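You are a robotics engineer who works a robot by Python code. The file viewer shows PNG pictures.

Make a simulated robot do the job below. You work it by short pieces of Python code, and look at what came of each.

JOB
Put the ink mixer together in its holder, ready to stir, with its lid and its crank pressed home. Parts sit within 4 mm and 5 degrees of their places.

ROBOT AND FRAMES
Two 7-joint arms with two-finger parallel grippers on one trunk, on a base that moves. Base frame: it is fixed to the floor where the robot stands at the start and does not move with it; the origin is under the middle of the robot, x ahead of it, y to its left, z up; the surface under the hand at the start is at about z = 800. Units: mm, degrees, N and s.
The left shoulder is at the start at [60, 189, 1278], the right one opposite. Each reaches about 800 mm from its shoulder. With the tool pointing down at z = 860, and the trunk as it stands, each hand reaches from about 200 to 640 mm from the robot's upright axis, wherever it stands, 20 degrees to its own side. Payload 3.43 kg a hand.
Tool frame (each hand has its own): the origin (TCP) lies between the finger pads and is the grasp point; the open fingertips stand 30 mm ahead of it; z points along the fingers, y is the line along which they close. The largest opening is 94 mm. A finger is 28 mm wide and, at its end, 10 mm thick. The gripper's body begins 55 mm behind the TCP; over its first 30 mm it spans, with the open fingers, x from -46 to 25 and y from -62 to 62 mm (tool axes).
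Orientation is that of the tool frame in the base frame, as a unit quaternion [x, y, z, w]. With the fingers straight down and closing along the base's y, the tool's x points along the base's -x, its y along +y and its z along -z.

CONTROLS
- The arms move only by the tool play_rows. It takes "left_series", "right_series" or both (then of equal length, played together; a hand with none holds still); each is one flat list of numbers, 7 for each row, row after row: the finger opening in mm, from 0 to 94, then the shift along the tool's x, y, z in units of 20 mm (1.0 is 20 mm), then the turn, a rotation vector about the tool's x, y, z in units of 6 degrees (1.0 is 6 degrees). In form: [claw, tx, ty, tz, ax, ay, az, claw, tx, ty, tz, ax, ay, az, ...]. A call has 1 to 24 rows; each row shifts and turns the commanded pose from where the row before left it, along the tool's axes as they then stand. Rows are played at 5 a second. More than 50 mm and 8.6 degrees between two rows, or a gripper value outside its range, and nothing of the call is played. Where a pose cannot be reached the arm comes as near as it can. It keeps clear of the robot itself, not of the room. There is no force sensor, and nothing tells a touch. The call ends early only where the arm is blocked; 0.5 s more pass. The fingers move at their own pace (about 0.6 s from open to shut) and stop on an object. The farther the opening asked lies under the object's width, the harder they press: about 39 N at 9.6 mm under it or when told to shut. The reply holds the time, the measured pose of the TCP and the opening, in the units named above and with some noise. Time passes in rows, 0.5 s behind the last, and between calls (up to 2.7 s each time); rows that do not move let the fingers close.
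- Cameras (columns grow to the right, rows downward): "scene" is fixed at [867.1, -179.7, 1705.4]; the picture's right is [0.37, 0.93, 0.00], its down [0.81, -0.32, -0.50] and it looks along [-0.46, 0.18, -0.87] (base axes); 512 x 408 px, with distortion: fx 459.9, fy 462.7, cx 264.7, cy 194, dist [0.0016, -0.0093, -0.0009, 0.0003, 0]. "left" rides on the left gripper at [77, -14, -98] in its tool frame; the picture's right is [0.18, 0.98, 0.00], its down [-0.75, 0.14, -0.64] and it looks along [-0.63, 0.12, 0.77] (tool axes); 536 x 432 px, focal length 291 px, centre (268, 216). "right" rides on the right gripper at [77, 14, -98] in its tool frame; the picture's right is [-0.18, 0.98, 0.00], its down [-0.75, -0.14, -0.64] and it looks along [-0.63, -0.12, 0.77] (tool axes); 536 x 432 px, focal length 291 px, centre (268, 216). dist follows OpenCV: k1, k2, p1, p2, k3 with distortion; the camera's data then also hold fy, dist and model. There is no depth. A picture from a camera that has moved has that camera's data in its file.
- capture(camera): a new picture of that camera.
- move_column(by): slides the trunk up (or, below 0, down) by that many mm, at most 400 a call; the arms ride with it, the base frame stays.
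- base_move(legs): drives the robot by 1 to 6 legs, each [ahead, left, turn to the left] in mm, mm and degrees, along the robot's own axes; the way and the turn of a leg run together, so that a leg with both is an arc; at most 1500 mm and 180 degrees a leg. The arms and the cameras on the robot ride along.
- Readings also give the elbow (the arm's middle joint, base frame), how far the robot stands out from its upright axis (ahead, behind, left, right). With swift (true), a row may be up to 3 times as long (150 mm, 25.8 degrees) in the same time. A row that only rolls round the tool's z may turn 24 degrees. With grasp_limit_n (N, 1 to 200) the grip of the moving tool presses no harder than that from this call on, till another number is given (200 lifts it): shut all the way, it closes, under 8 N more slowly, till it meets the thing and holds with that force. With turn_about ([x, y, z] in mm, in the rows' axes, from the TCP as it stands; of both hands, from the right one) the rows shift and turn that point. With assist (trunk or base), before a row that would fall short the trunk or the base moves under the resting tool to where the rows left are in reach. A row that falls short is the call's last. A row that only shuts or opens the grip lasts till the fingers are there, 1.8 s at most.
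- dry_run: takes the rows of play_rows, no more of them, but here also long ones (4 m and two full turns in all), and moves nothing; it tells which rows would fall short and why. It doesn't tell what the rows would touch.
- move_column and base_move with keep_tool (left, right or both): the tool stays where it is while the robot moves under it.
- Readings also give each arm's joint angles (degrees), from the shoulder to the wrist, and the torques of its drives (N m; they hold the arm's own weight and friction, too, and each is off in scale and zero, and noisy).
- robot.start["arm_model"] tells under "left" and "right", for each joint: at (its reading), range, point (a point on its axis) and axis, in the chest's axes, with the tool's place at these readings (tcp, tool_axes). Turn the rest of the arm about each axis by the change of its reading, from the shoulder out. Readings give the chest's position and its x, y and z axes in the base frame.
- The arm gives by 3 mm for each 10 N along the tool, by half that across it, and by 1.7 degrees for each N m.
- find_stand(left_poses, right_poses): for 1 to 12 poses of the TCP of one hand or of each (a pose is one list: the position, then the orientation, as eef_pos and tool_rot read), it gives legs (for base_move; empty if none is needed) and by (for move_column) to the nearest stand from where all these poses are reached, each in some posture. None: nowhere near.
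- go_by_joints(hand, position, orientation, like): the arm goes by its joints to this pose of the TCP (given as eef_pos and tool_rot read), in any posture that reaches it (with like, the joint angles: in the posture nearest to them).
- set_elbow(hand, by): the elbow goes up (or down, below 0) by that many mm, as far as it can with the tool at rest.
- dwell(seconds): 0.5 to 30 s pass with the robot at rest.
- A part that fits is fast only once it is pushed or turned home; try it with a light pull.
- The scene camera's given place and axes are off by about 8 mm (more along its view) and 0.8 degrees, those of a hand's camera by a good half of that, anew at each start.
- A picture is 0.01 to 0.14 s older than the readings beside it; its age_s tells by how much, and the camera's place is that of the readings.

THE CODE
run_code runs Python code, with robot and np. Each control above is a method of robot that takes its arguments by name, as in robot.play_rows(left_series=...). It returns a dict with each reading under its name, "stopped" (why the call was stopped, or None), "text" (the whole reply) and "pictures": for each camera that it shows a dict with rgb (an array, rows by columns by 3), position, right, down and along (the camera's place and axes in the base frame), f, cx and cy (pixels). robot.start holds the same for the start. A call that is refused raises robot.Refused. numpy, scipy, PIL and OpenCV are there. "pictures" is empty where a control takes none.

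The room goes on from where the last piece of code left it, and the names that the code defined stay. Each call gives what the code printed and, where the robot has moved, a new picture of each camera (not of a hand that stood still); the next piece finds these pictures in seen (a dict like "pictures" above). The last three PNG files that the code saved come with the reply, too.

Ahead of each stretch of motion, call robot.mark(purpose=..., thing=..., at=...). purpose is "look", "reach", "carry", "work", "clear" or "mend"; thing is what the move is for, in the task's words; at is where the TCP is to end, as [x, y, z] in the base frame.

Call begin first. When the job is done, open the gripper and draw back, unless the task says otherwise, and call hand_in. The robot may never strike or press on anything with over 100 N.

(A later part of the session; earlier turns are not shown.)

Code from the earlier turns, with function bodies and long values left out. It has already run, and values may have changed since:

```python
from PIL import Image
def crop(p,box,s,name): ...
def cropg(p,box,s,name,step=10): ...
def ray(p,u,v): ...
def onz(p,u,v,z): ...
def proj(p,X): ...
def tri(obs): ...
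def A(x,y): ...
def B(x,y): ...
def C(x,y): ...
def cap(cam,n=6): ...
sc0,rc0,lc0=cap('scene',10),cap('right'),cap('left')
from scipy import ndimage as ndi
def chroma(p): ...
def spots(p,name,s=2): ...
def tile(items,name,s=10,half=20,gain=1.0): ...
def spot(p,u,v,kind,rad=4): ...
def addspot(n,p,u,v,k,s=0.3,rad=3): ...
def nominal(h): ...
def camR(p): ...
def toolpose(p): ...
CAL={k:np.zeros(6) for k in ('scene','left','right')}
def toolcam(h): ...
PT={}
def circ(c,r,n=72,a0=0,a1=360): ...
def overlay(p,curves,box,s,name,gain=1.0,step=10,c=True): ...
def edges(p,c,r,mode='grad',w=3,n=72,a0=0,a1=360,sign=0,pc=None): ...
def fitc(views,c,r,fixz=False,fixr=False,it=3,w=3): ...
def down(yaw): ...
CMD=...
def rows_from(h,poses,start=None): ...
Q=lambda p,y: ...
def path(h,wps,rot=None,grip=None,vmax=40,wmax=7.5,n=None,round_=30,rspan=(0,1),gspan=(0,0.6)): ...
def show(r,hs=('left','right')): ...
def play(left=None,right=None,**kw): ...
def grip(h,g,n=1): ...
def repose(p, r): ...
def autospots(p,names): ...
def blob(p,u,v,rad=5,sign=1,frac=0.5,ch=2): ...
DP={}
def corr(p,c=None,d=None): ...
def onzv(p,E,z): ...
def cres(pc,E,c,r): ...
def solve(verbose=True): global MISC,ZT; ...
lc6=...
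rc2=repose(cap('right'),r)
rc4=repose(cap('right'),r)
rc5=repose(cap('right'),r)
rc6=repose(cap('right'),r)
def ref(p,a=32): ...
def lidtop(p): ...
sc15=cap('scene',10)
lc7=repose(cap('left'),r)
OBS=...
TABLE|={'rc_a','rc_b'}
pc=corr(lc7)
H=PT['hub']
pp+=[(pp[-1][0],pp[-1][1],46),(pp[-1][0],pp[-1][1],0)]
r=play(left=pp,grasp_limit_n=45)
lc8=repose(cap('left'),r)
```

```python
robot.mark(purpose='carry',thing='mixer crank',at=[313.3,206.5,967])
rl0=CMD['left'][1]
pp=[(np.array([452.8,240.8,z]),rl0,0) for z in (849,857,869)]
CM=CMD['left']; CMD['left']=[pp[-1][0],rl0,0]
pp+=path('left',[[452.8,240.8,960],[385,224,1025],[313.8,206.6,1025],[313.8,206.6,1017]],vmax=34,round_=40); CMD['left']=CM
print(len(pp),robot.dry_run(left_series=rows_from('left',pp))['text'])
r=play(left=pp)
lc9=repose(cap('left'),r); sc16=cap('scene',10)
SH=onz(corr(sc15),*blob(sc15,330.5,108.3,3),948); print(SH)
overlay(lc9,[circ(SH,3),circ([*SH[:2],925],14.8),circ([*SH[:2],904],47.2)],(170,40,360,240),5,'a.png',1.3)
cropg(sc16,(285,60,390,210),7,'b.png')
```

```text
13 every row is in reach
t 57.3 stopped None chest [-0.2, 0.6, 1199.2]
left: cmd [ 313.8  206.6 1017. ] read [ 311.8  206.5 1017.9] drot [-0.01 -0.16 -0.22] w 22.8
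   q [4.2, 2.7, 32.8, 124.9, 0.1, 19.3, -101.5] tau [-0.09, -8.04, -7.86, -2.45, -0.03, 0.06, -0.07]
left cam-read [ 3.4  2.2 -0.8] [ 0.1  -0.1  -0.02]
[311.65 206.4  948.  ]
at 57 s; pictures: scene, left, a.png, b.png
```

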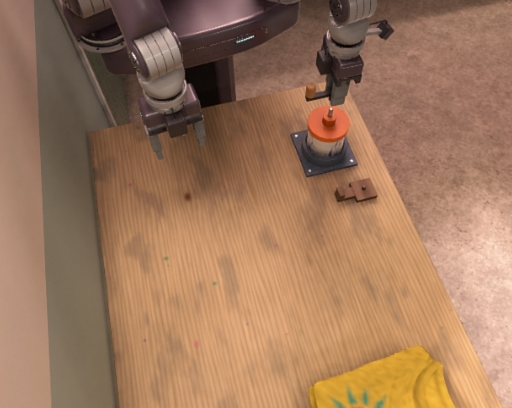

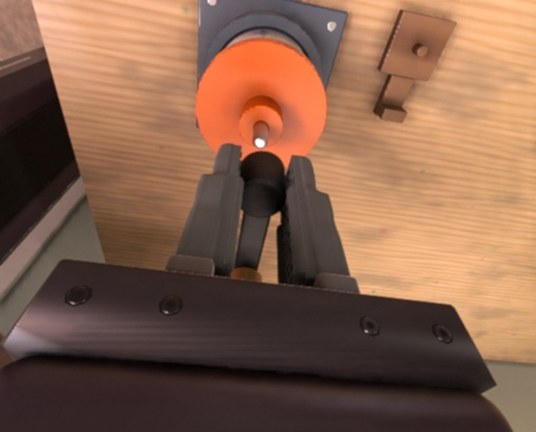

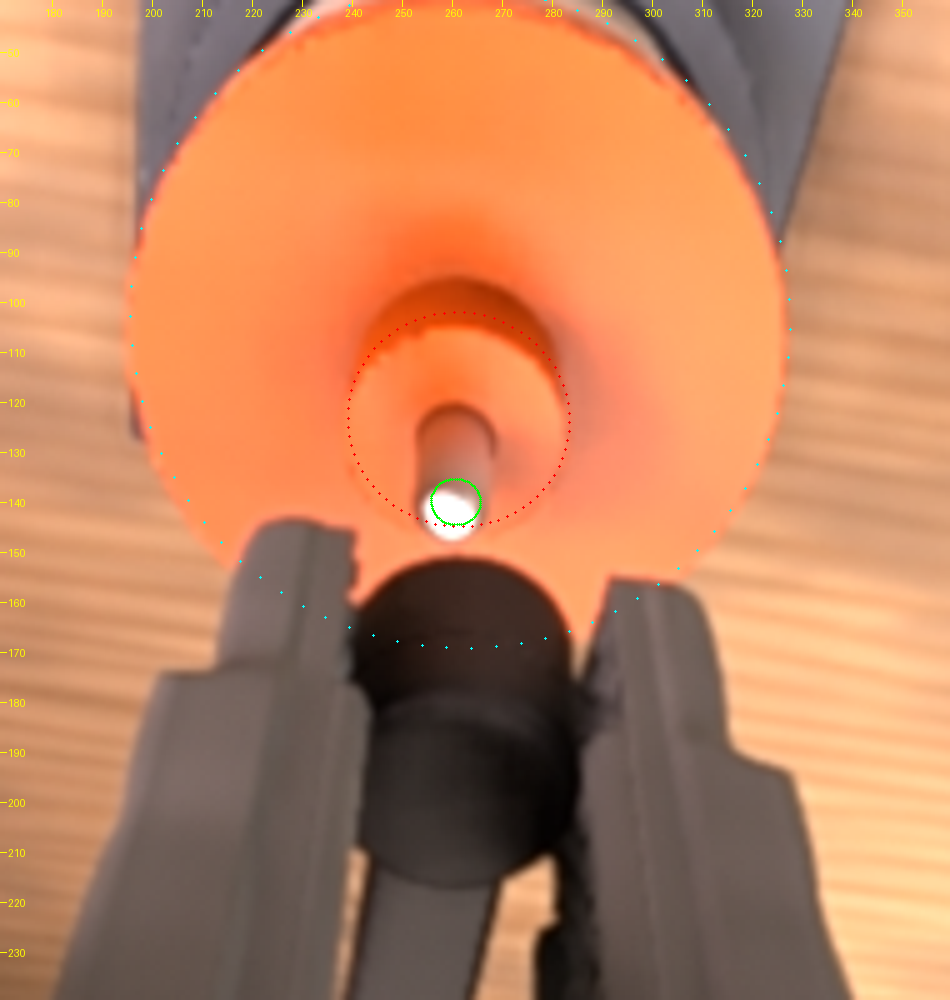

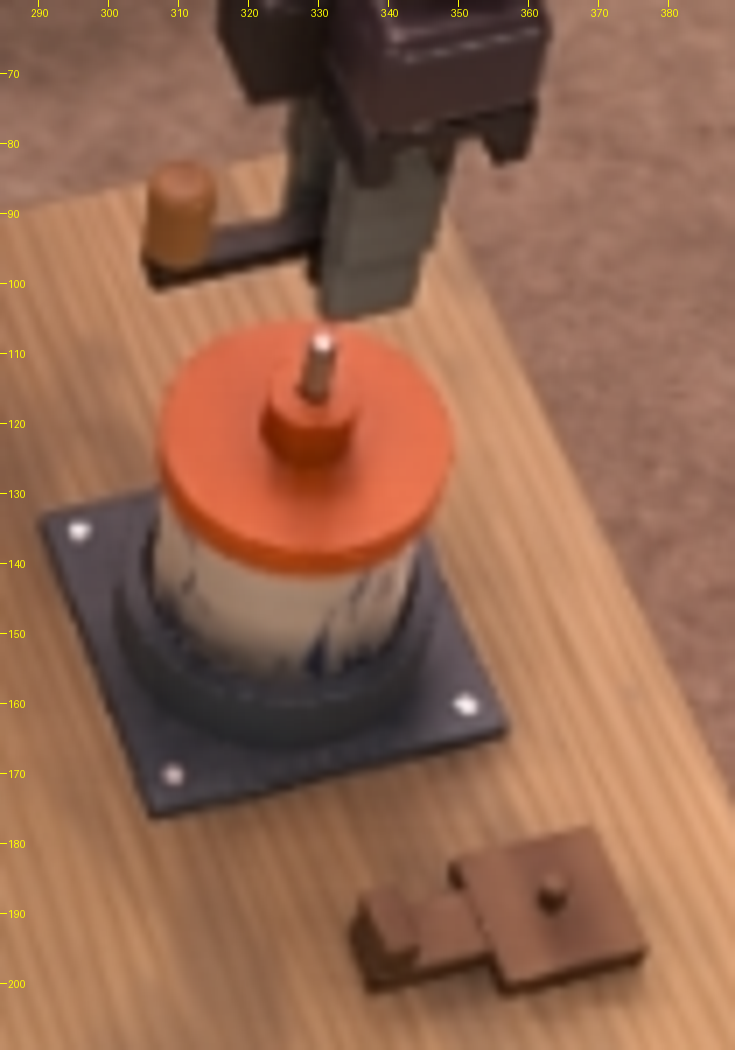

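```python
p=lc9; toT=lambda X,p=lc9: p['rot'].inv().apply(np.array(X)-p['tcp'])
cl,rl,El=fitc([(p,dict(sign=-1,a0=-20,a1=35)),(p,dict(sign=-1,a0=135,a1=165)),(p,dict(sign=-1,a0=185,a1=220))],[312,205,904],47.25,fixr=True,w=3); print('lid',toT(cl))
cb,rb,Eb=fitc([(p,dict(sign=-1,a0=50,a1=120))],[312,205,cl[2]+21],14.8,fixr=True,fixz=True,w=3); print('boss',toT(cb))
uv=blob(p,259.6,142.5,8,frac=.6); print(uv)
for dz in (43,44,45): print('tip',dz,toT(onz(corr(p),*uv,cl[2]+dz)))
top=p['tcp']+p['rot'].apply([-.5,0,12]); bot=p['tcp']+p['rot'].apply([-.5,0,36])
ct,rt,Et=fitc([(p,dict(sign=1,a0=215,a1=238)),(p,dict(sign=1,a0=298,a1=318))],top,11.4,fixr=True,fixz=True,w=3); print('hub top',toT(ct))
for hz in (35,37,39):
    bot=p['tcp']+p['rot'].apply([-.5,0,hz])
    cq,rq,Eq=fitc([(p,dict(sign=1,a0=0,a1=140))],bot,11.4,fixz=True,w=4); print('hub foot',hz,toT(cq))
overlay(p,[El[0],El[1],El[2],Eb[0],Et[0],Et[1],Eq[0]],(180,70,340,230),6,'a.png',1.3)
# the hub as it stood on its rest
c7,r7,E7=fitc([(lc7,dict(sign=1,a0=175,a1=225)),(lc7,dict(sign=1,a0=305,a1=355))],PT['hub'],11.4,fixz=True,w=3)
for z in (806.5,808.5,810.5): c8,r8,E8=fitc([(lc7,dict(sign=1,a0=10,a1=160))],[*PT['hub'][:2],z],11.4,fixz=True,w=4)
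overlay(lc7,[E7[0],E7[1],E8[0]],(230,105,300,185),11,'b.png',1.8)
cropg(lc9,(365,0,470,130),7,'c.png')
```

```text
circle [311.11 204.34 903.34] 47.25 n [72, 72, 72] med 0.25
lid [ -3.01  -1.6  114.35]
circle [311.22 204.1  924.34] 14.8 n [72] med 0.13
boss [-3.22 -1.39 93.36]
(np.float64(259.49111034599144), np.float64(142.6746871553641))
tip 43 [-3.58 -1.49 71.35]
tip 44 [-3.08 -1.55 70.35]
tip 45 [-2.59 -1.61 69.36]
circle [ 312.51  205.58 1005.7 ] 11.4 n [64, 72] med 0.1
hub top [-1.49 -0.   12.  ]
circle [312.73 205.93 982.7 ] 11.61 n [72] med 0.02
hub foot 35 [-1.14  0.09 35.  ]
circle [312.76 204.72 980.7 ] 11.78 n [72] med 0.01
hub foot 37 [-2.34  0.27 37.  ]
circle [312.81 203.49 978.7 ] 11.94 n [72] med 0.03
hub foot 39 [-3.55  0.46 39.  ]
circle [451.89 240.23 833.53] 11.67 n [72, 72] med 0.0
circle [451.94 238.25 806.5 ] 12.01 n [72] med 0.01
circle [451.91 239.17 808.5 ] 11.88 n [72] med 0.01
circle [451.88 240.1  810.5 ] 11.75 n [72] med 0.02
at 57 s; pictures: a.png, b.png, c.png
```

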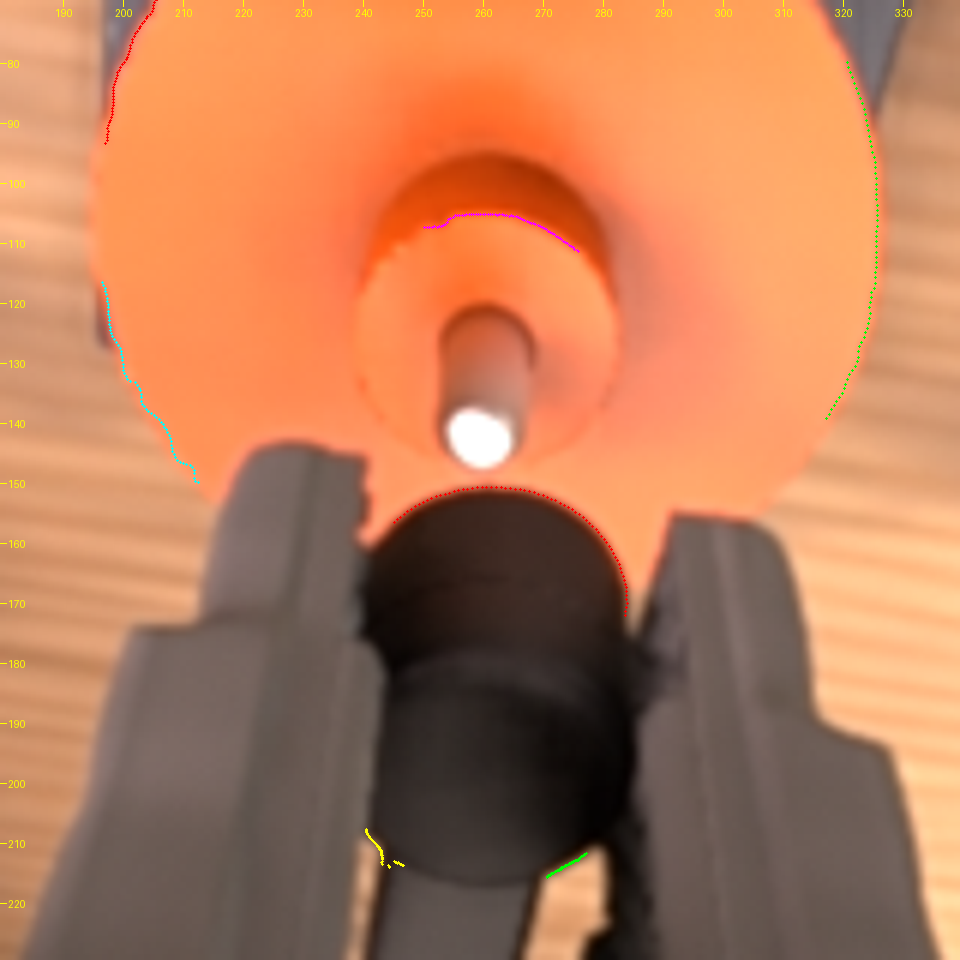

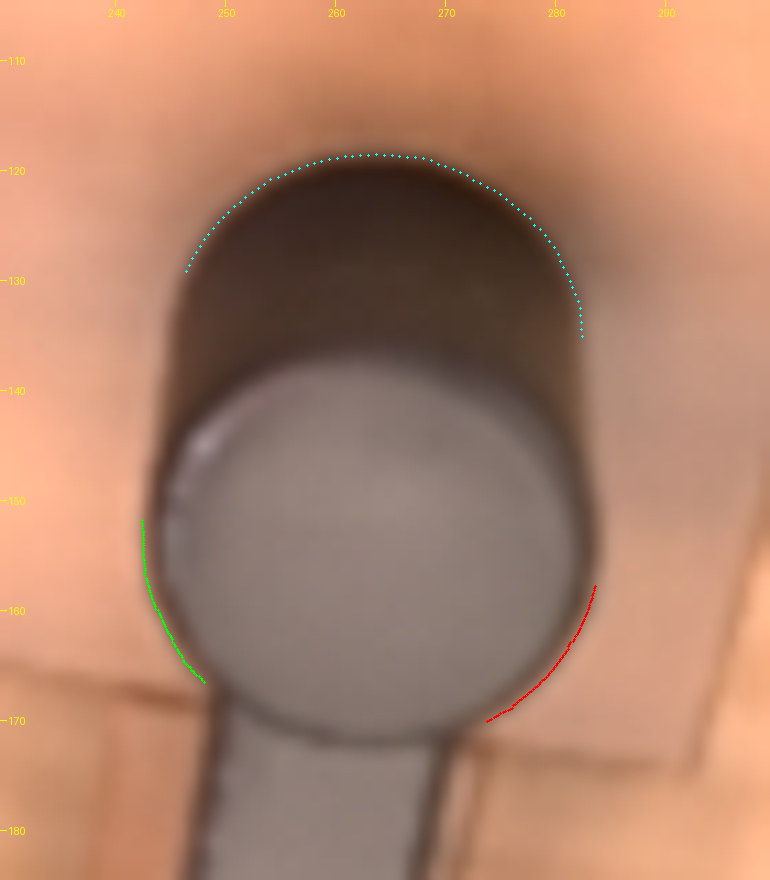

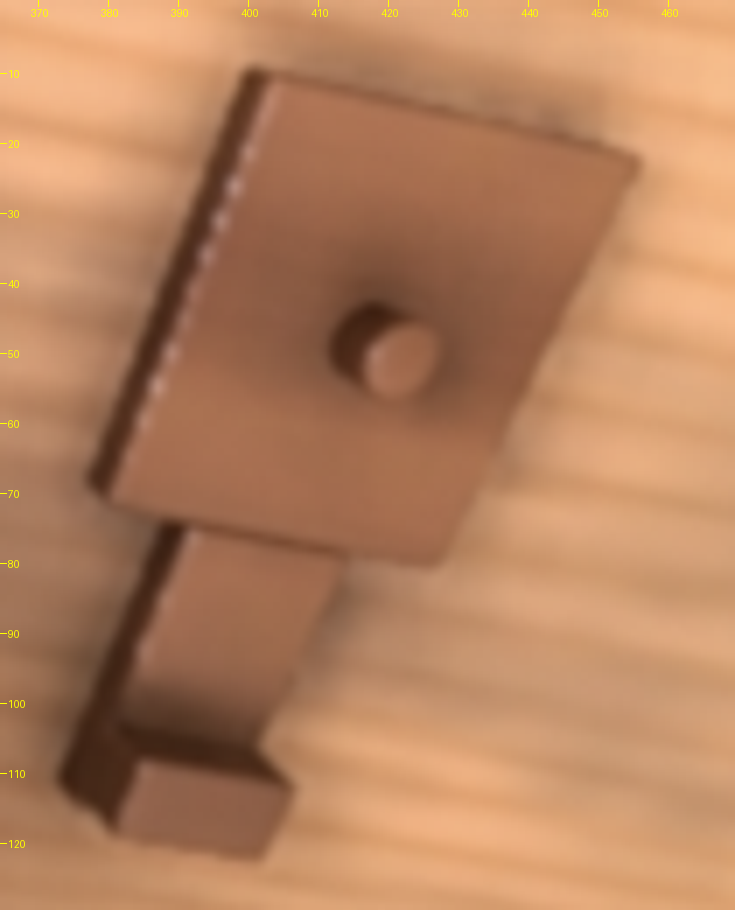

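```python
r=play(left=path('left',[[312.0,204.8,1008],[312.0,204.8,988]],vmax=10,round_=4))
lc10=repose(cap('left'),r)
def meas(p,c0):
    toT=lambda X: p['rot'].inv().apply(np.array(X)-p['tcp'])
    cl,rl,El=fitc([(p,dict(sign=-1,a0=-5,a1=35)),(p,dict(sign=-1,a0=135,a1=165)),(p,dict(sign=-1,a0=175,a1=200))],c0,47.25,fixr=True,w=4); print('lid',toT(cl))
    cb,rb,Eb=fitc([(p,dict(sign=-1,a0=50,a1=120))],cl+[0,0,21],14.8,fixr=True,fixz=True,w=3); print('boss',toT(cb))
    cq,rq,Eq=fitc([(p,dict(sign=1,a0=0,a1=140))],p['tcp']+p['rot'].apply([-1.1,0,35]),11.6,fixz=True,w=3); print('hub foot',toT(cq))
    overlay(p,[El[0],El[1],El[2],Eb[0],Eq[0]],(170,40,360,230),5,'a.png',1.1)
meas(lc10,[311.1,204.3,903.3])
```

```text
t 58.9 stopped None chest [-0.4, 0.6, 1199.2]
left: cmd [312.  204.8 988. ] read [311.  203.4 989.2] drot [-0.02 -0.32 -0.06] w 22.8
   q [3.3, 6.5, 36.3, 123.5, 0.0, 13.4, -100.5] tau [0.05, -7.9, -7.68, -2.23, -0.06, -0.04, -0.08]
left cam-read [ 1.6  0.2 -0.4] [ 0.07 -0.09 -0.06]
circle [312.03 204.21 902.17] 47.25 n [72, 72, 71] med 0.25
lid [ 0.73 -0.02 86.92]
circle [312.25 203.65 923.17] 14.8 n [72] med 0.25
boss [ 0.22  0.39 65.93]
circle [311.58 202.46 954.09] 11.57 n [72] med 0.0
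hub foot [-1.    0.08 35.  ]
at 59 s; pictures: scene, left, a.png
```

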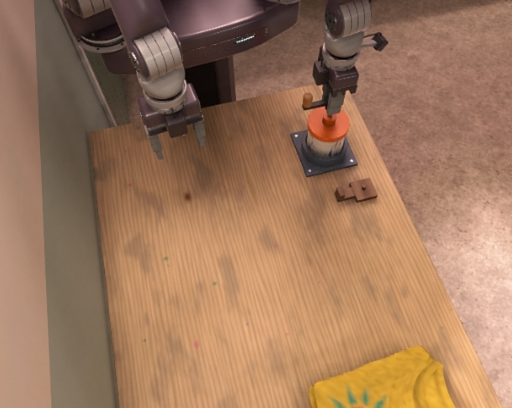

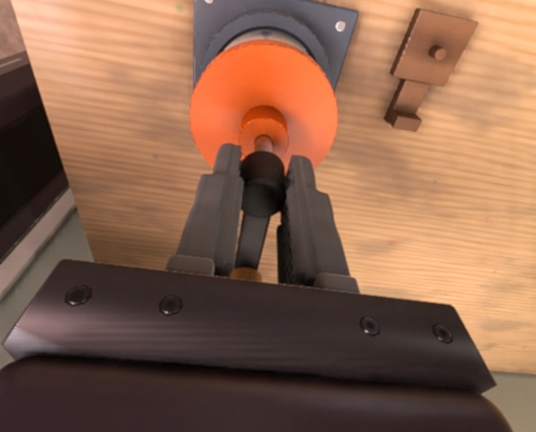

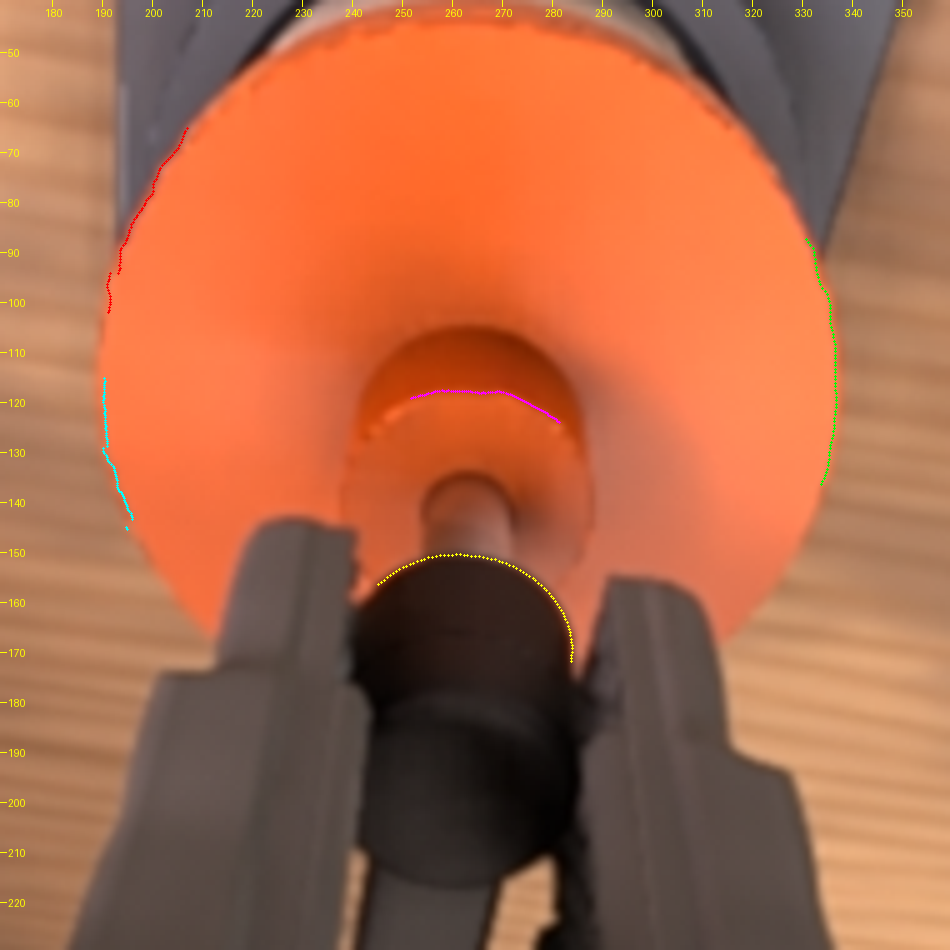

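```python
r=play(left=[(np.array(a,float),rl0,0) for a in ([312.1,205.8,986.5],[312.1,206.1,984],[312.1,206.1,981],[312.1,206.1,978],[312.1,206.1,976])])
lc11=repose(cap('left'),r)
meas(lc11,[311.8,204.3,903.3])
```

```text
t 60.3 stopped None chest [-0.3, 0.6, 1199.2]
left: cmd [312.1 206.1 976. ] read [310.3 205.7 976.8] drot [-0.11 -0.4  -0.13] w 22.8
   q [3.8, 8.5, 37.7, 122.5, 0.1, 11.0, -101.0] tau [0.39, -7.66, -7.03, -1.72, 0.07, 0.0, -0.12]
left cam-read [ 0.  -0.1 -1. ] [ 0.18  0.22 -0.08]
circle [311.05 205.   902.36] 47.25 n [72, 72, 69] med 0.25
lid [-0.59  0.45 74.2 ]
circle [311.19 204.56 923.36] 14.8 n [72] med 0.12
boss [-1.01  0.75 53.2 ]
circle [310.48 204.8  941.55] 11.58 n [44] med 0.07
hub foot [-0.85  0.11 35.  ]
at 60 s; pictures: scene, left, a.png
```

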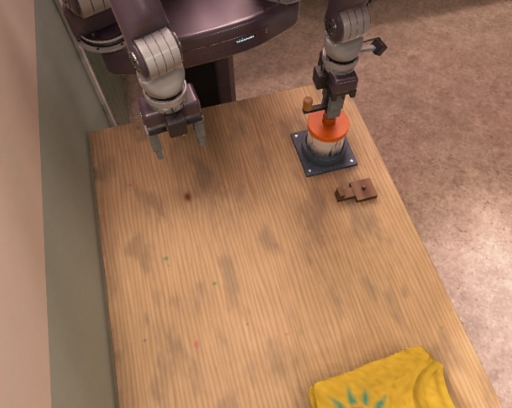

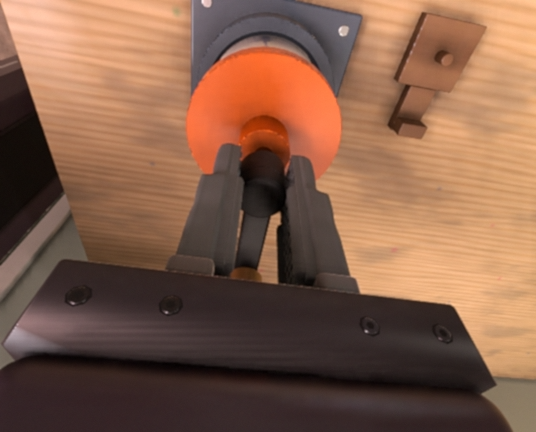

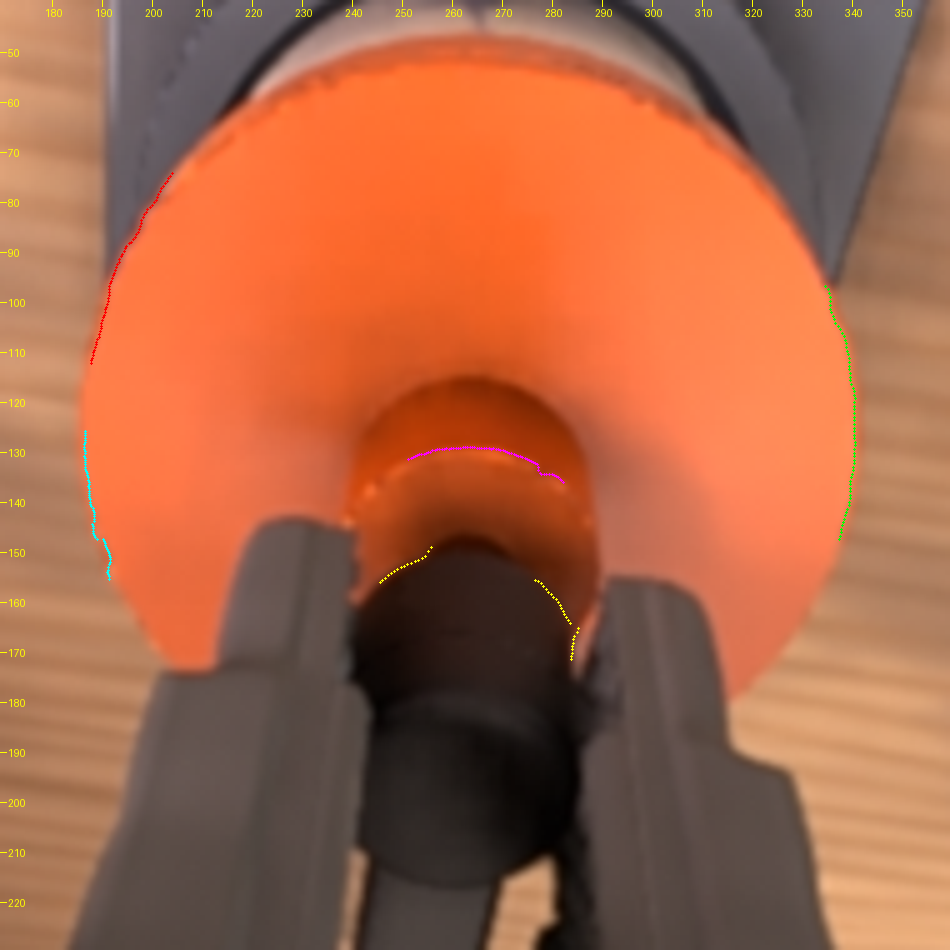

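```python
robot.mark(purpose='work',thing='mixer crank',at=[311,205.7,964])
r=play(left=[(np.array([312.5,206.2,z]),rl0,0) for z in (973,969,965,961,958,956)])
lc12=repose(cap('left'),r); sc17=cap('scene',10)
meas(lc12,[311.3,204.8,903])
cropg(sc17,(285,70,380,180),9,'b.png')
```

```text
t 61.8 stopped None chest [-0.4, -0.3, 1198.8]
left: cmd [312.5 206.2 956. ] read [311.3 205.5 965.9] drot [ 0.13 -0.5  -0.06] w 23.3
   q [3.8, 10.6, 38.9, 121.0, -0.3, 9.0, -100.6] tau [-0.4, -1.54, -1.83, -0.28, 0.09, -0.23, -0.04]
left cam-read [ 0.9  1.3 -1.1] [ 0.16 -0.08 -0.18]
circle [311.12 204.87 901.69] 47.25 n [72, 72, 67] med 0.28
lid [-1.31 -0.85 63.91]
circle [311.36 204.76 922.69] 14.8 n [62] med 0.13
boss [-1.29 -0.42 42.92]
circle [311.35 203.85 930.61] 11.66 n [26] med 0.08
hub foot [-2.16 -0.25 34.99]
at 62 s; pictures: scene, left, a.png, b.png
```

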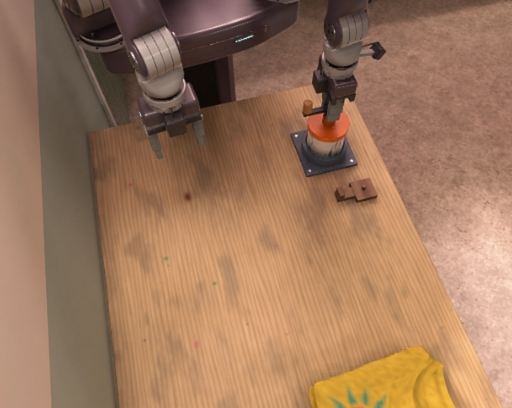

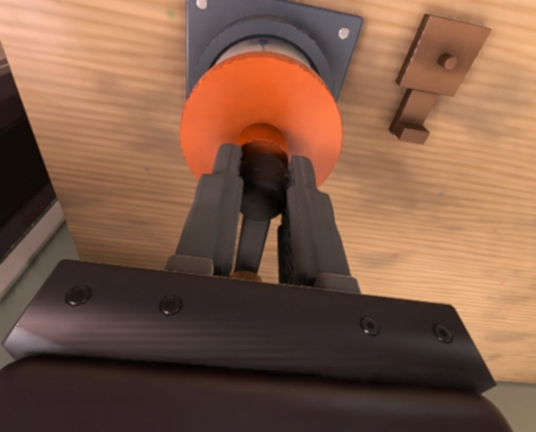

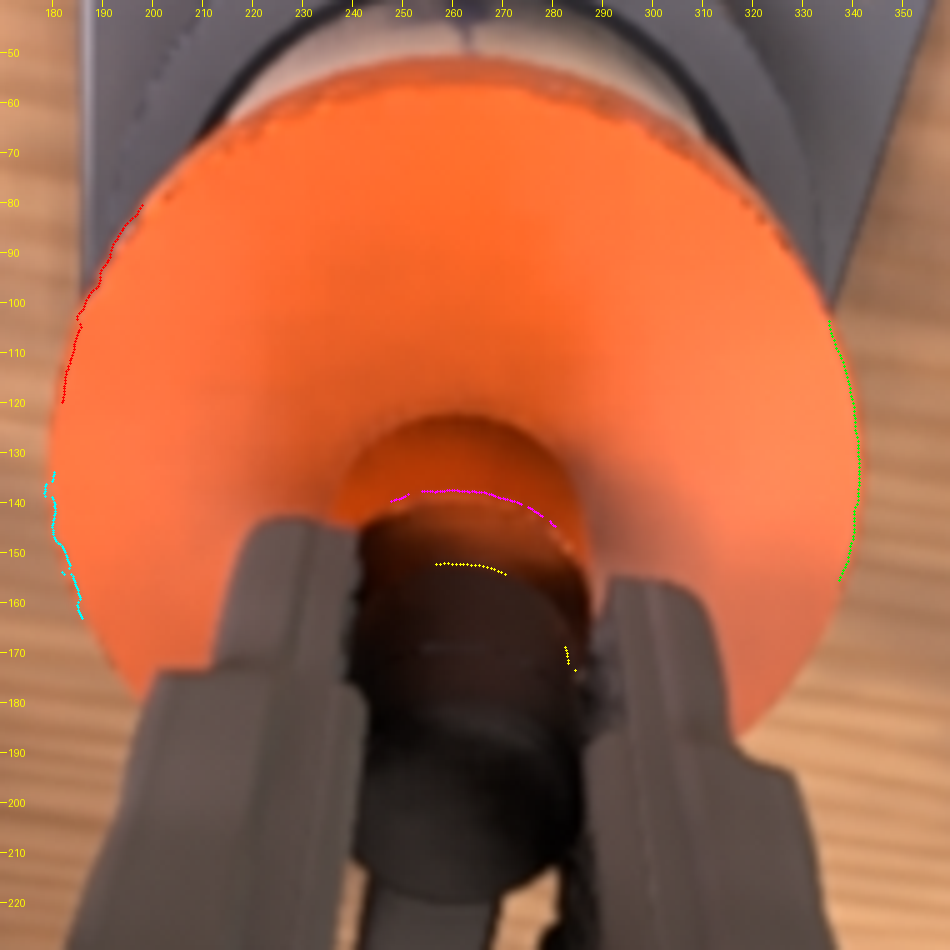

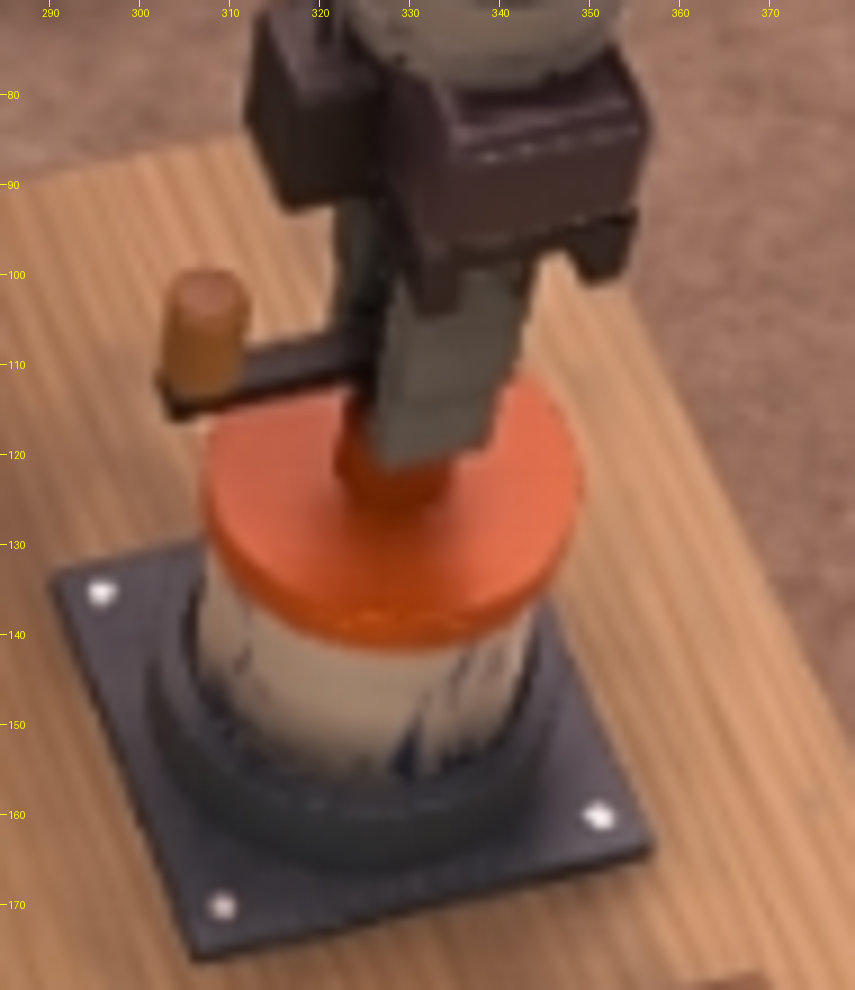

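```python
def prof_edge(p,u,v0,v1,sign,du=3,ch=None):
    im=np.asarray(p['rgb'],float); im=im.sum(2) if ch is None else im@np.array(ch,float)
    vs=np.arange(v0-3,v1+3,0.1); pr=np.mean([ndi.map_coordinates(im,[vs,0*vs+u+d],order=1) for d in range(-du,du+1)],0)
    g=sign*ndi.gaussian_filter1d(pr,6,order=1)[30:-30]; return vs[30:-30][g.argmax()].round(2)
for n,p in (('8',lc8),('9',lc9),('10',lc10),('11',lc11),('12',lc12)):
    print(n,'hub far',prof_edge(p,259,212,225,1),'knob base',prof_edge(p,246,262,276,1,ch=[1,0,-1]),'foot',prof_edge(p,261,146,158,-1))
tc=corr(toolcam('left'),CAL['left'],None)
for X in ([-12.8,0,12],[-46,0,14],[10.5,0,35]): print(X,proj(tc,np.array(X,float)),proj(tc,np.array(X,float)+[0,0,-1])-proj(tc,np.array(X,float)),proj(tc,np.array(X,float)+[-1,0,0])-proj(tc,np.array(X,float)))
T=Image.new('RGB',(1400,1400))
for i,p in enumerate((lc10,lc12)):
    q=dict(p);q['rgb']=255*(p['rgb']/255)**0.55
    cropg(q,(215,115,315,290),7,'/tmp/t.png'); T.paste(Image.open('/tmp/t.png'),(700*i,0))
T.crop((0,0,1400,1225)).save('a.png')
kn=onz(corr(sc17),307.4,102.3,0)
for z in (980,982,984,986): print(z,onz(corr(sc17),307.4,102.3,z),onz(corr(sc16),310.5,85.3,z+49))
```

```text
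8 hub far 217.5 knob base 266.7 foot 150.5
9 hub far 217.6 knob base 266.7 foot 150.8
10 hub far 217.6 knob base 266.8 foot 150.6
11 hub far 217.6 knob base 266.7 foot 146.6
12 hub far 220.6 knob base 270.1 foot 146.0
[-12.8, 0, 12] [[256.37 216.49]] [[-0.07  1.35]] [[-0.34  1.54]]
[-46, 0, 14] [[246.83 258.28]] [[-0.1   1.36]] [[-0.25  1.16]]
[10.5, 0, 35] [[265.57 150.94]] [[-0.02  0.97]] [[-0.37  1.8 ]]
980 [302.08 152.51 980.  ] [ 301.65  155.04 1029.  ]
982 [303.61 151.63 982.  ] [ 303.29  154.09 1031.  ]
984 [305.14 150.75 984.  ] [ 304.92  153.14 1033.  ]
986 [306.67 149.87 986.  ] [ 306.56  152.19 1035.  ]
at 62 s; pictures: t.png, a.png
```

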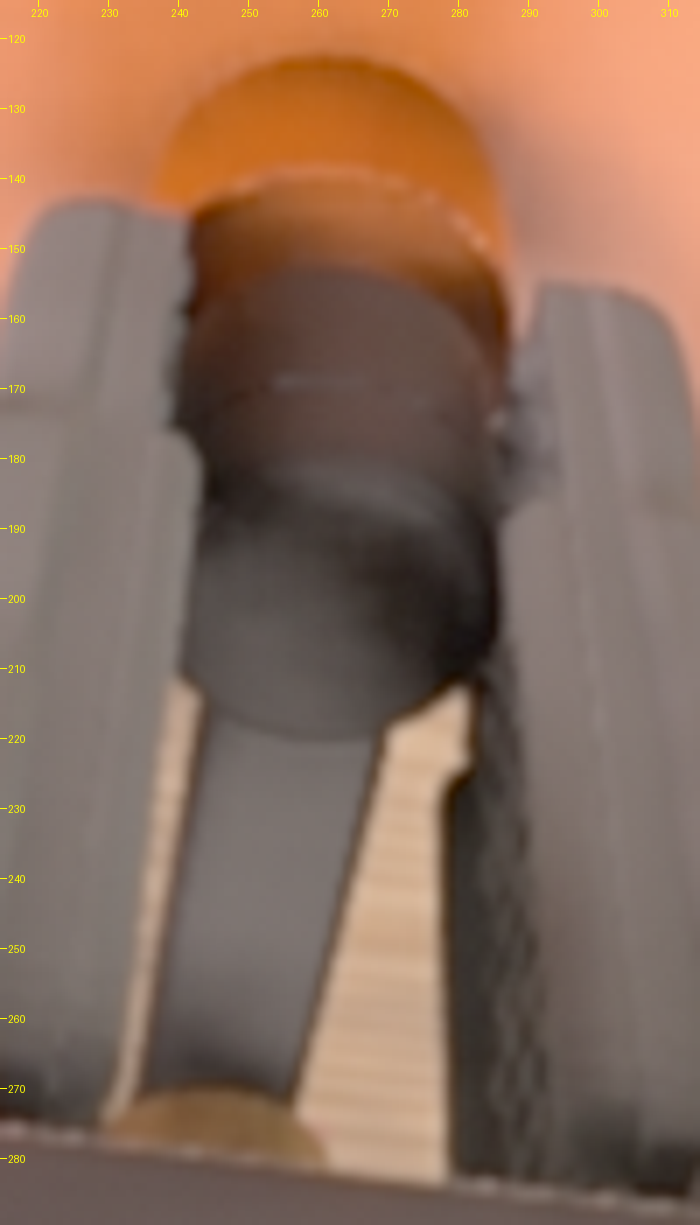

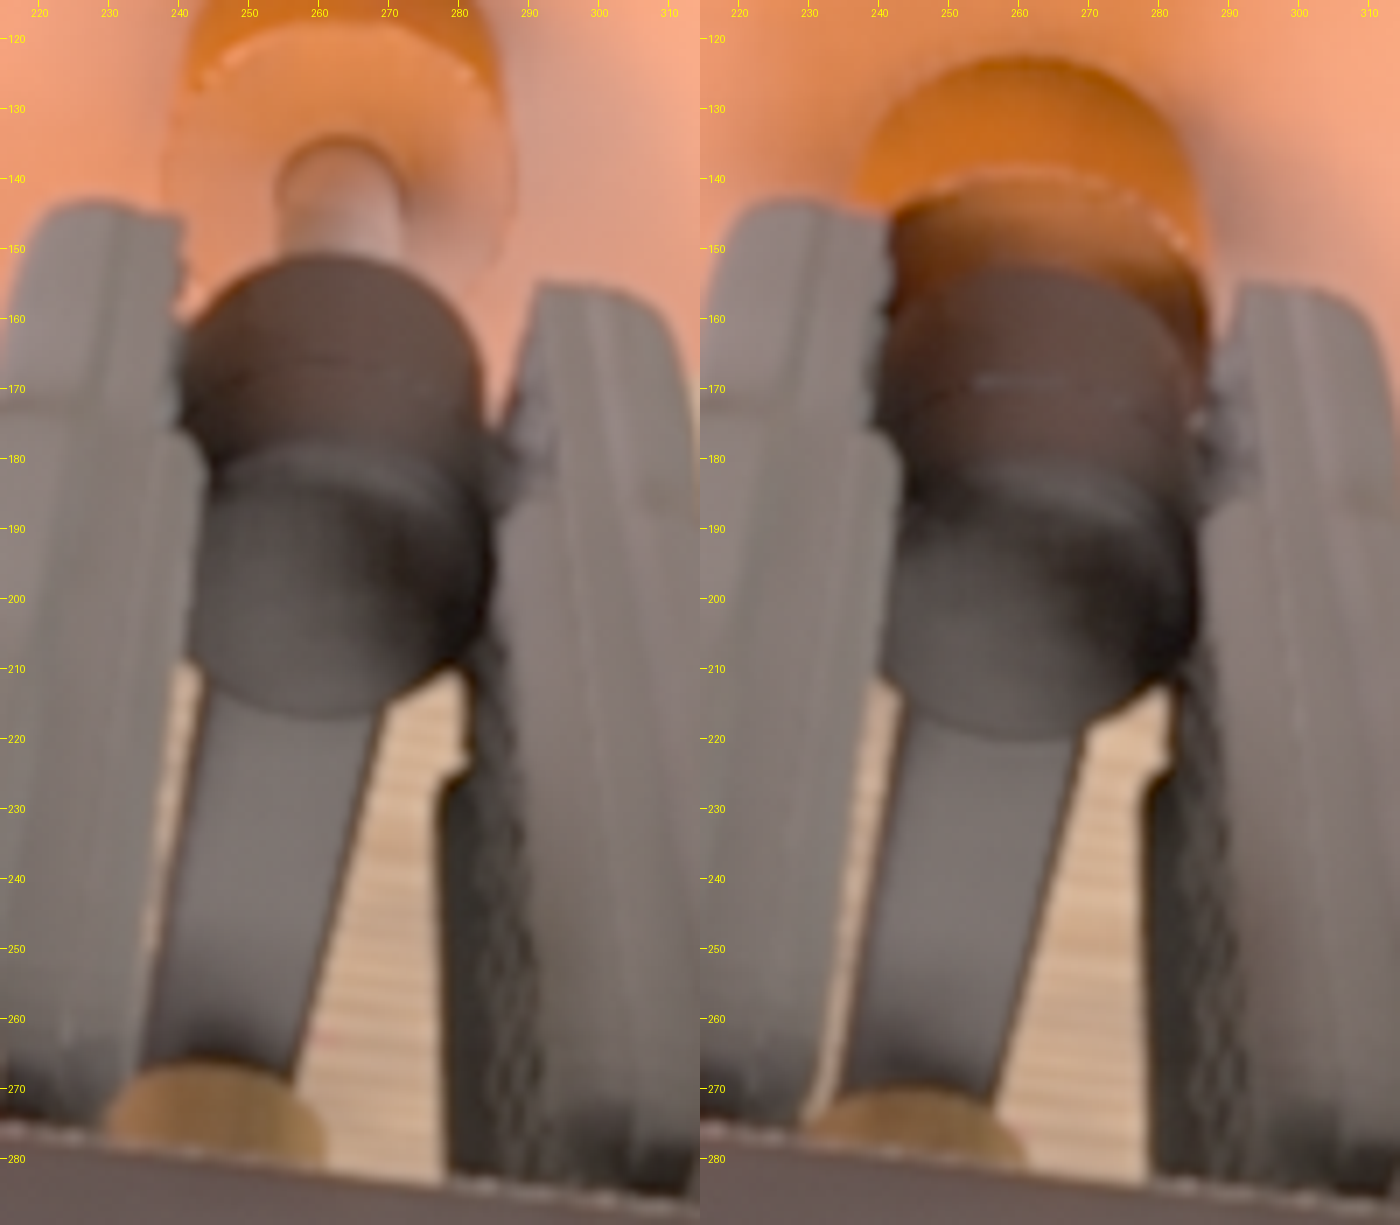

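```python
r=play(left=[(np.array([312.3,206.0,z]),rl0,0) for z in (953,951,950,950)])
lc13=repose(cap('left'),r); sc18=cap('scene',10)
def chk(p): print('hub far',prof_edge(p,259,212,232,1),'knob base',prof_edge(p,245,262,277,1,ch=[1,0,-1],du=2),'boss base',prof_edge(p,261,114,130,-1),'boss top',prof_edge(p,261,132,147,1),'lid edge',prof_edge(p,261,44,58,1,ch=[1,0,-1]),'screw',np.round(blob(p,343,33,10),2))
chk(lc12);chk(lc13)
for s in (sc17,sc18): print('knob top edge',prof_edge(s,307,97,102,-1,du=1),'arm',prof_edge(s,315,111,117,1,du=1))
```

```text
t 63.0 stopped None chest [-0.5, -0.3, 1198.8]
left: cmd [312.3 206.  950. ] read [312.  204.5 960.5] drot [ 0.13 -0.5  -0.06] w 22.9
   q [3.7, 11.4, 39.4, 120.6, -0.5, 8.2, -100.3] tau [-0.41, -1.42, -0.4, 0.59, 0.07, -0.2, -0.03]
left cam-read [1.  1.9 0.2] [ 0.03  0.01 -0.11]
hub far 220.6 knob base 270.0 boss base 122.3 boss top 137.7 lid edge 50.6 screw [342.94  33.04]
hub far 227.6 knob base 276.4 boss base 125.6 boss top 141.9 lid edge 51.9 screw [344.65  33.61]
knob top edge 99.3 arm 114.1
knob top edge 99.3 arm 114.0
at 63 s; pictures: scene, left
```

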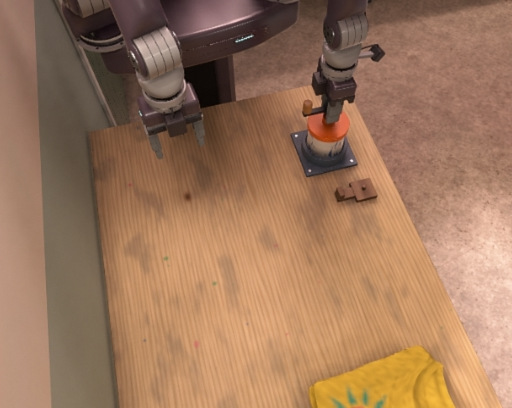

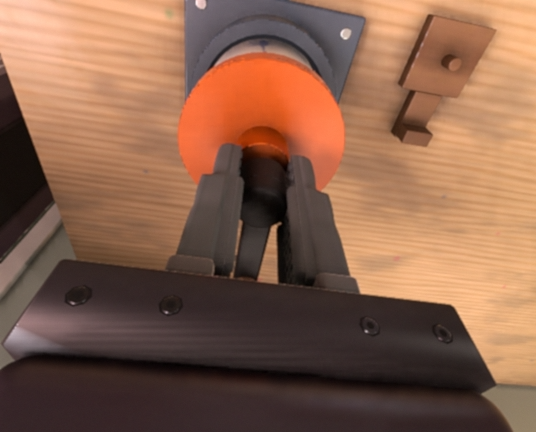

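```python
r=play(left=[(np.array([312.3,205.9,z]),rl0,0) for z in (955,960,963,965,966)])
lc14=repose(cap('left'),r); sc19=cap('scene',10)
chk(lc14)
for s in (sc18,sc19): print('knob top edge',prof_edge(s,307,94,102,-1,du=1),'lid front',prof_edge(s,329,138,146,1,du=2,ch=[0,1,1]))
T=Image.new('RGB',(1400,1300))
for i,p in enumerate((lc13,lc14)):
    q=dict(p);q['rgb']=255*(p['rgb']/255)**0.6
    cropg(q,(190,10,330,270),5,'/tmp/t.png'); T.paste(Image.open('/tmp/t.png'),(700*i,0))
T.save('a.png')
# seam on the shaft, peg on the rest
for p,uv,c in ((rc2,(269,145),PT['shaft']),(rc6,(269.3,138.7),PT['shaft2'])):
    o,d=ray(corr(p),*uv); ts=np.arange(50,300,.05); X=o+ts[:,None]*d; i=np.argmax(np.linalg.norm(X[:,:2]-c[:2],axis=1)<4.8); print('seam below tip',c[2]-X[i,2])
print('peg top',tri([(corr(lc9),421.8,51),(corr(sc16),363.6,186.3)]))
print('plate corner',tri([(corr(lc9),456,22.5),(corr(lc7),312.3,104.3),(corr(lc6),261.3,195),(corr(lc8),319.8,133)]))
```

```text
t 64.3 stopped None chest [1.2, 1.7, 1199.0]
left: cmd [312.3 205.9 966. ] read [311.9 206.9 966.6] drot [-0.02 -0.32 -0.29] w 22.9
   q [3.7, 10.0, 38.8, 121.5, 0.1, 9.3, -101.0] tau [-0.23, -8.1, -7.65, -1.85, 0.01, 0.01, -0.01]
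left cam-read [ 0.7 -1.9 -0.5] [-0.08  0.06  0.08]
hub far 227.6 knob base 276.3 boss base 122.7 boss top 138.2 lid edge 51.3 screw [344.91  32.94]
knob top edge 99.3 lid front 141.9
knob top edge 96.7 lid front 141.9
seam below tip 8.400453595351337
seam below tip 8.682696260840885
peg top (array([452.6, 239. , 819. ]), [[0.6, -0.5], [-0.2, -0.0]])
plate corner (array([479.5, 260.4, 806.2]), [[-0.1, -0.2], [-0.1, 0.4], [0.3, 0.2], [-0.5, -0.6]])
at 64 s; pictures: scene, left, t.png, a.png
```

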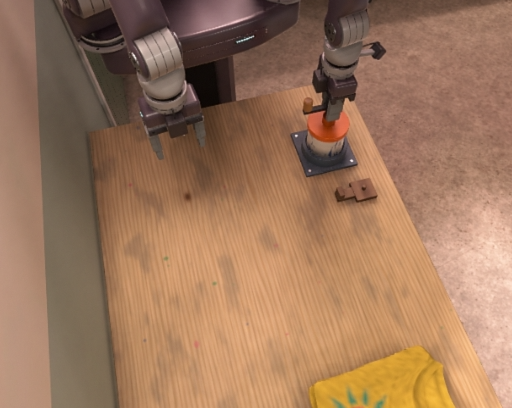

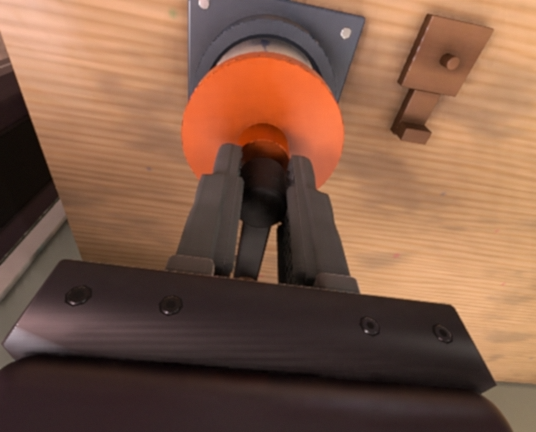

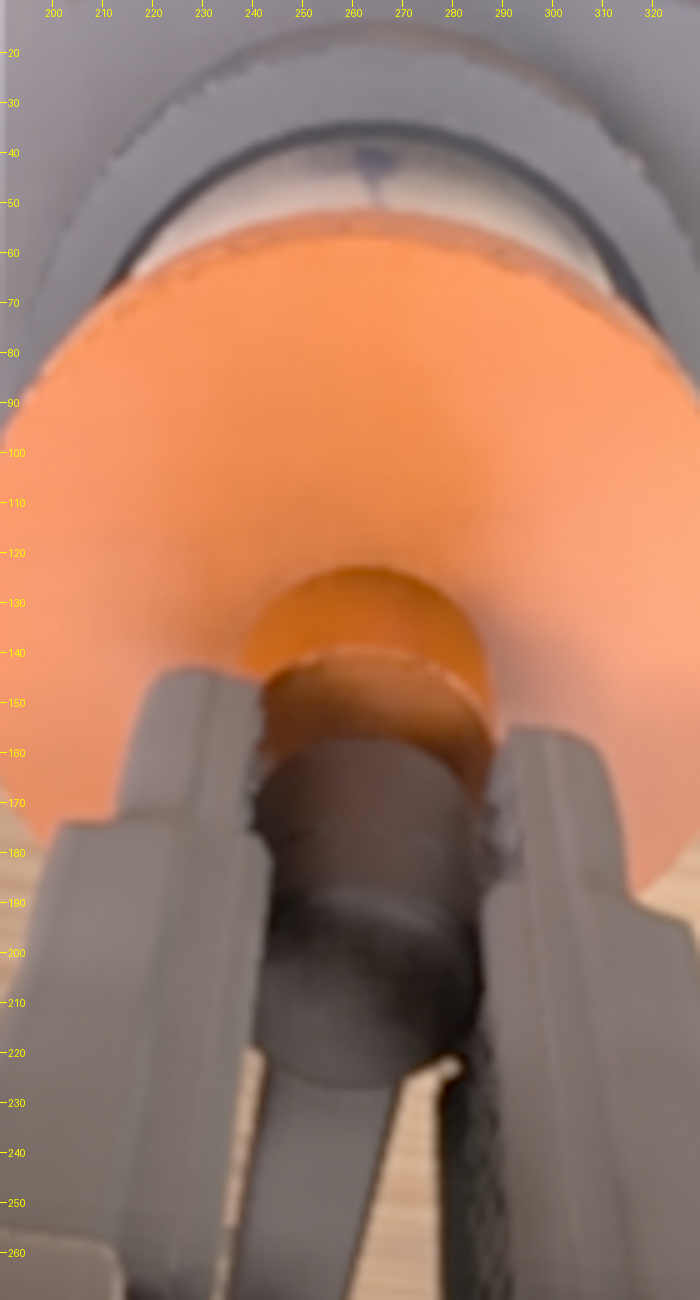

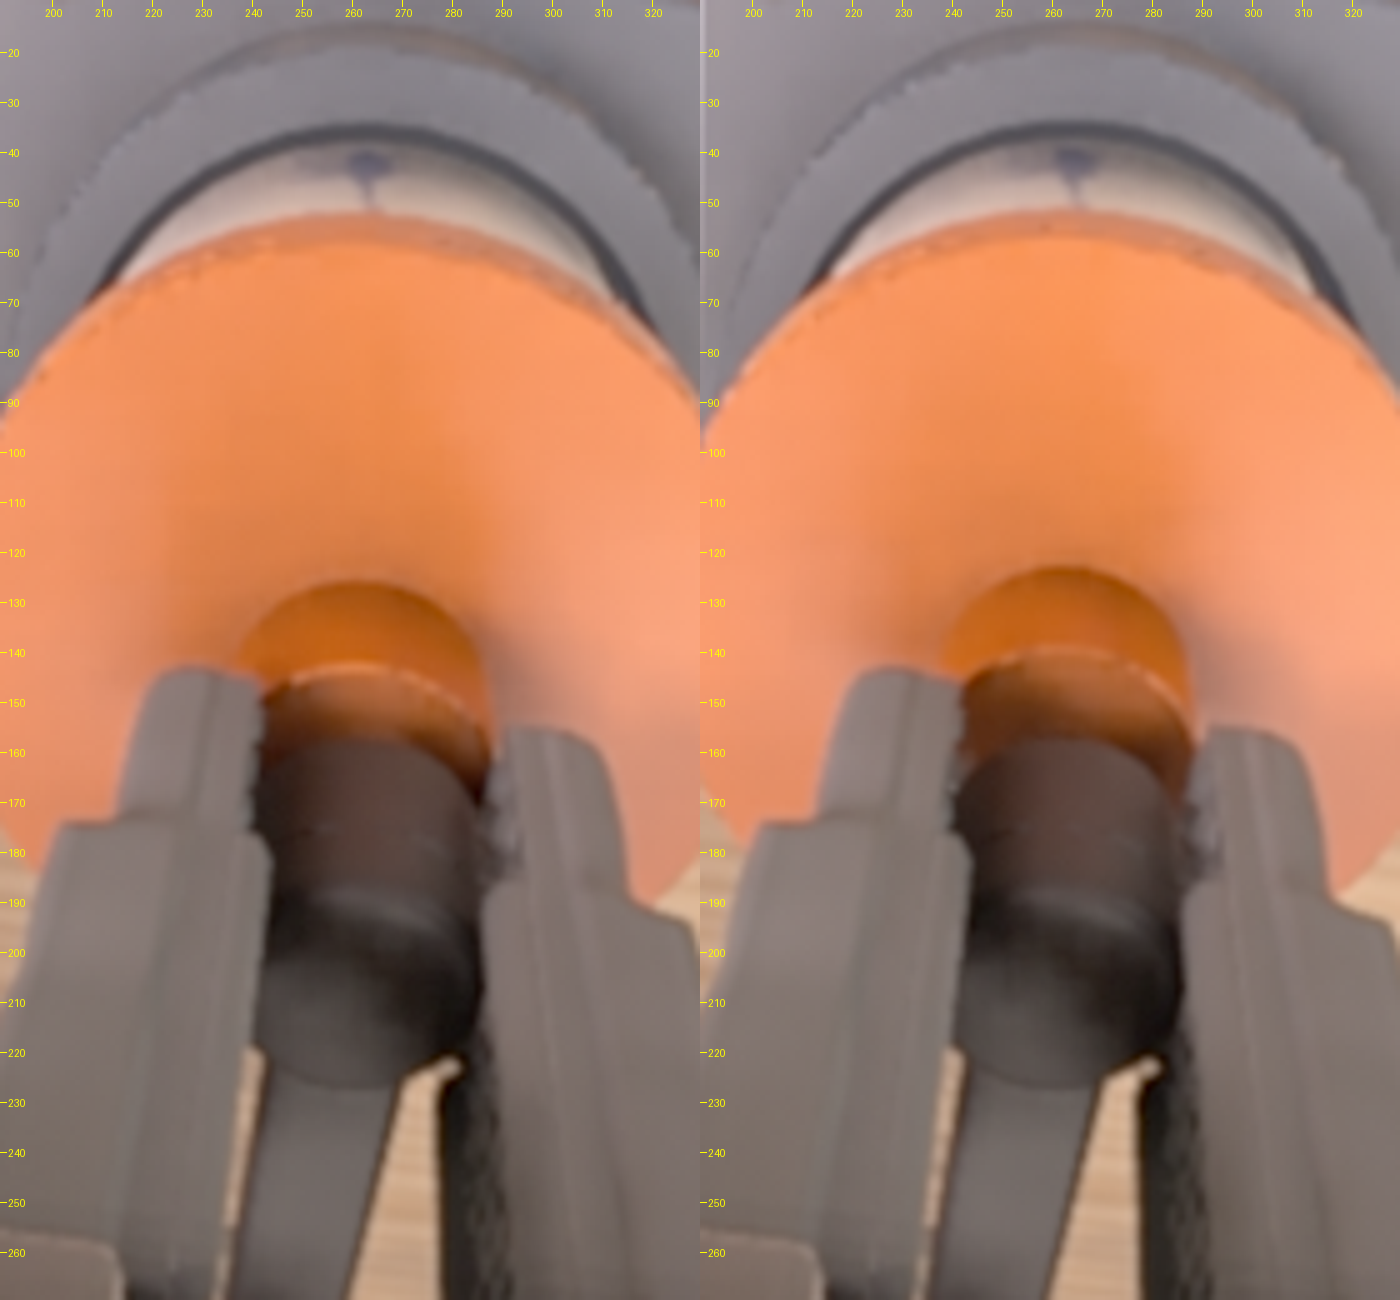

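```python
c,r_,Es=fitc([(lc7,dict(sign=1,a0=10,a1=160)),(lc6,dict(sign=1,a0=20,a1=160)),(lc0,dict(sign=1,a0=150,a1=215)),(rc0,dict(sign=1,a0=150,a1=230)),(rc6,dict(sign=1,a0=185,a1=250))],[451.9,240,809],11.7,w=3)
for p,E in zip((lc7,lc6,lc0,rc0,rc6),Es): print(np.median(cres(corr(p),E,c,r_)).round(2))
T=Image.new('RGB',(1500,1100))
for i,(p,b,g) in enumerate([(rc4,(290,150,340,205),1),(rc5,(305,200,355,255),1),(rc6,(280,172,330,227),1),(rc0,(486,62,536,117),1),(sc15,(330,165,380,220),1),(lc6,(207,180,257,235),1)]):
    q=dict(p);q['rgb']=255*(p['rgb']/255)**0.55
    overlay(q,[circ([451.9,240.2,806.2],11.7,36),circ([451.9,240.2,810.5],11.7,36),circ([451.9,240.2,833],11.7,36)],b,10,'/tmp/t.png'); T.paste(Image.open('/tmp/t.png'),(500*(i%3),550*(i//3)))
T.save('a.png')
```

```text
circle [452.27 240.44 810.23] 11.26 n [72, 72, 72, 72, 72] med 0.13
-0.01
0.12
0.12
-0.06
-0.07
at 64 s; pictures: t.png, a.png
```

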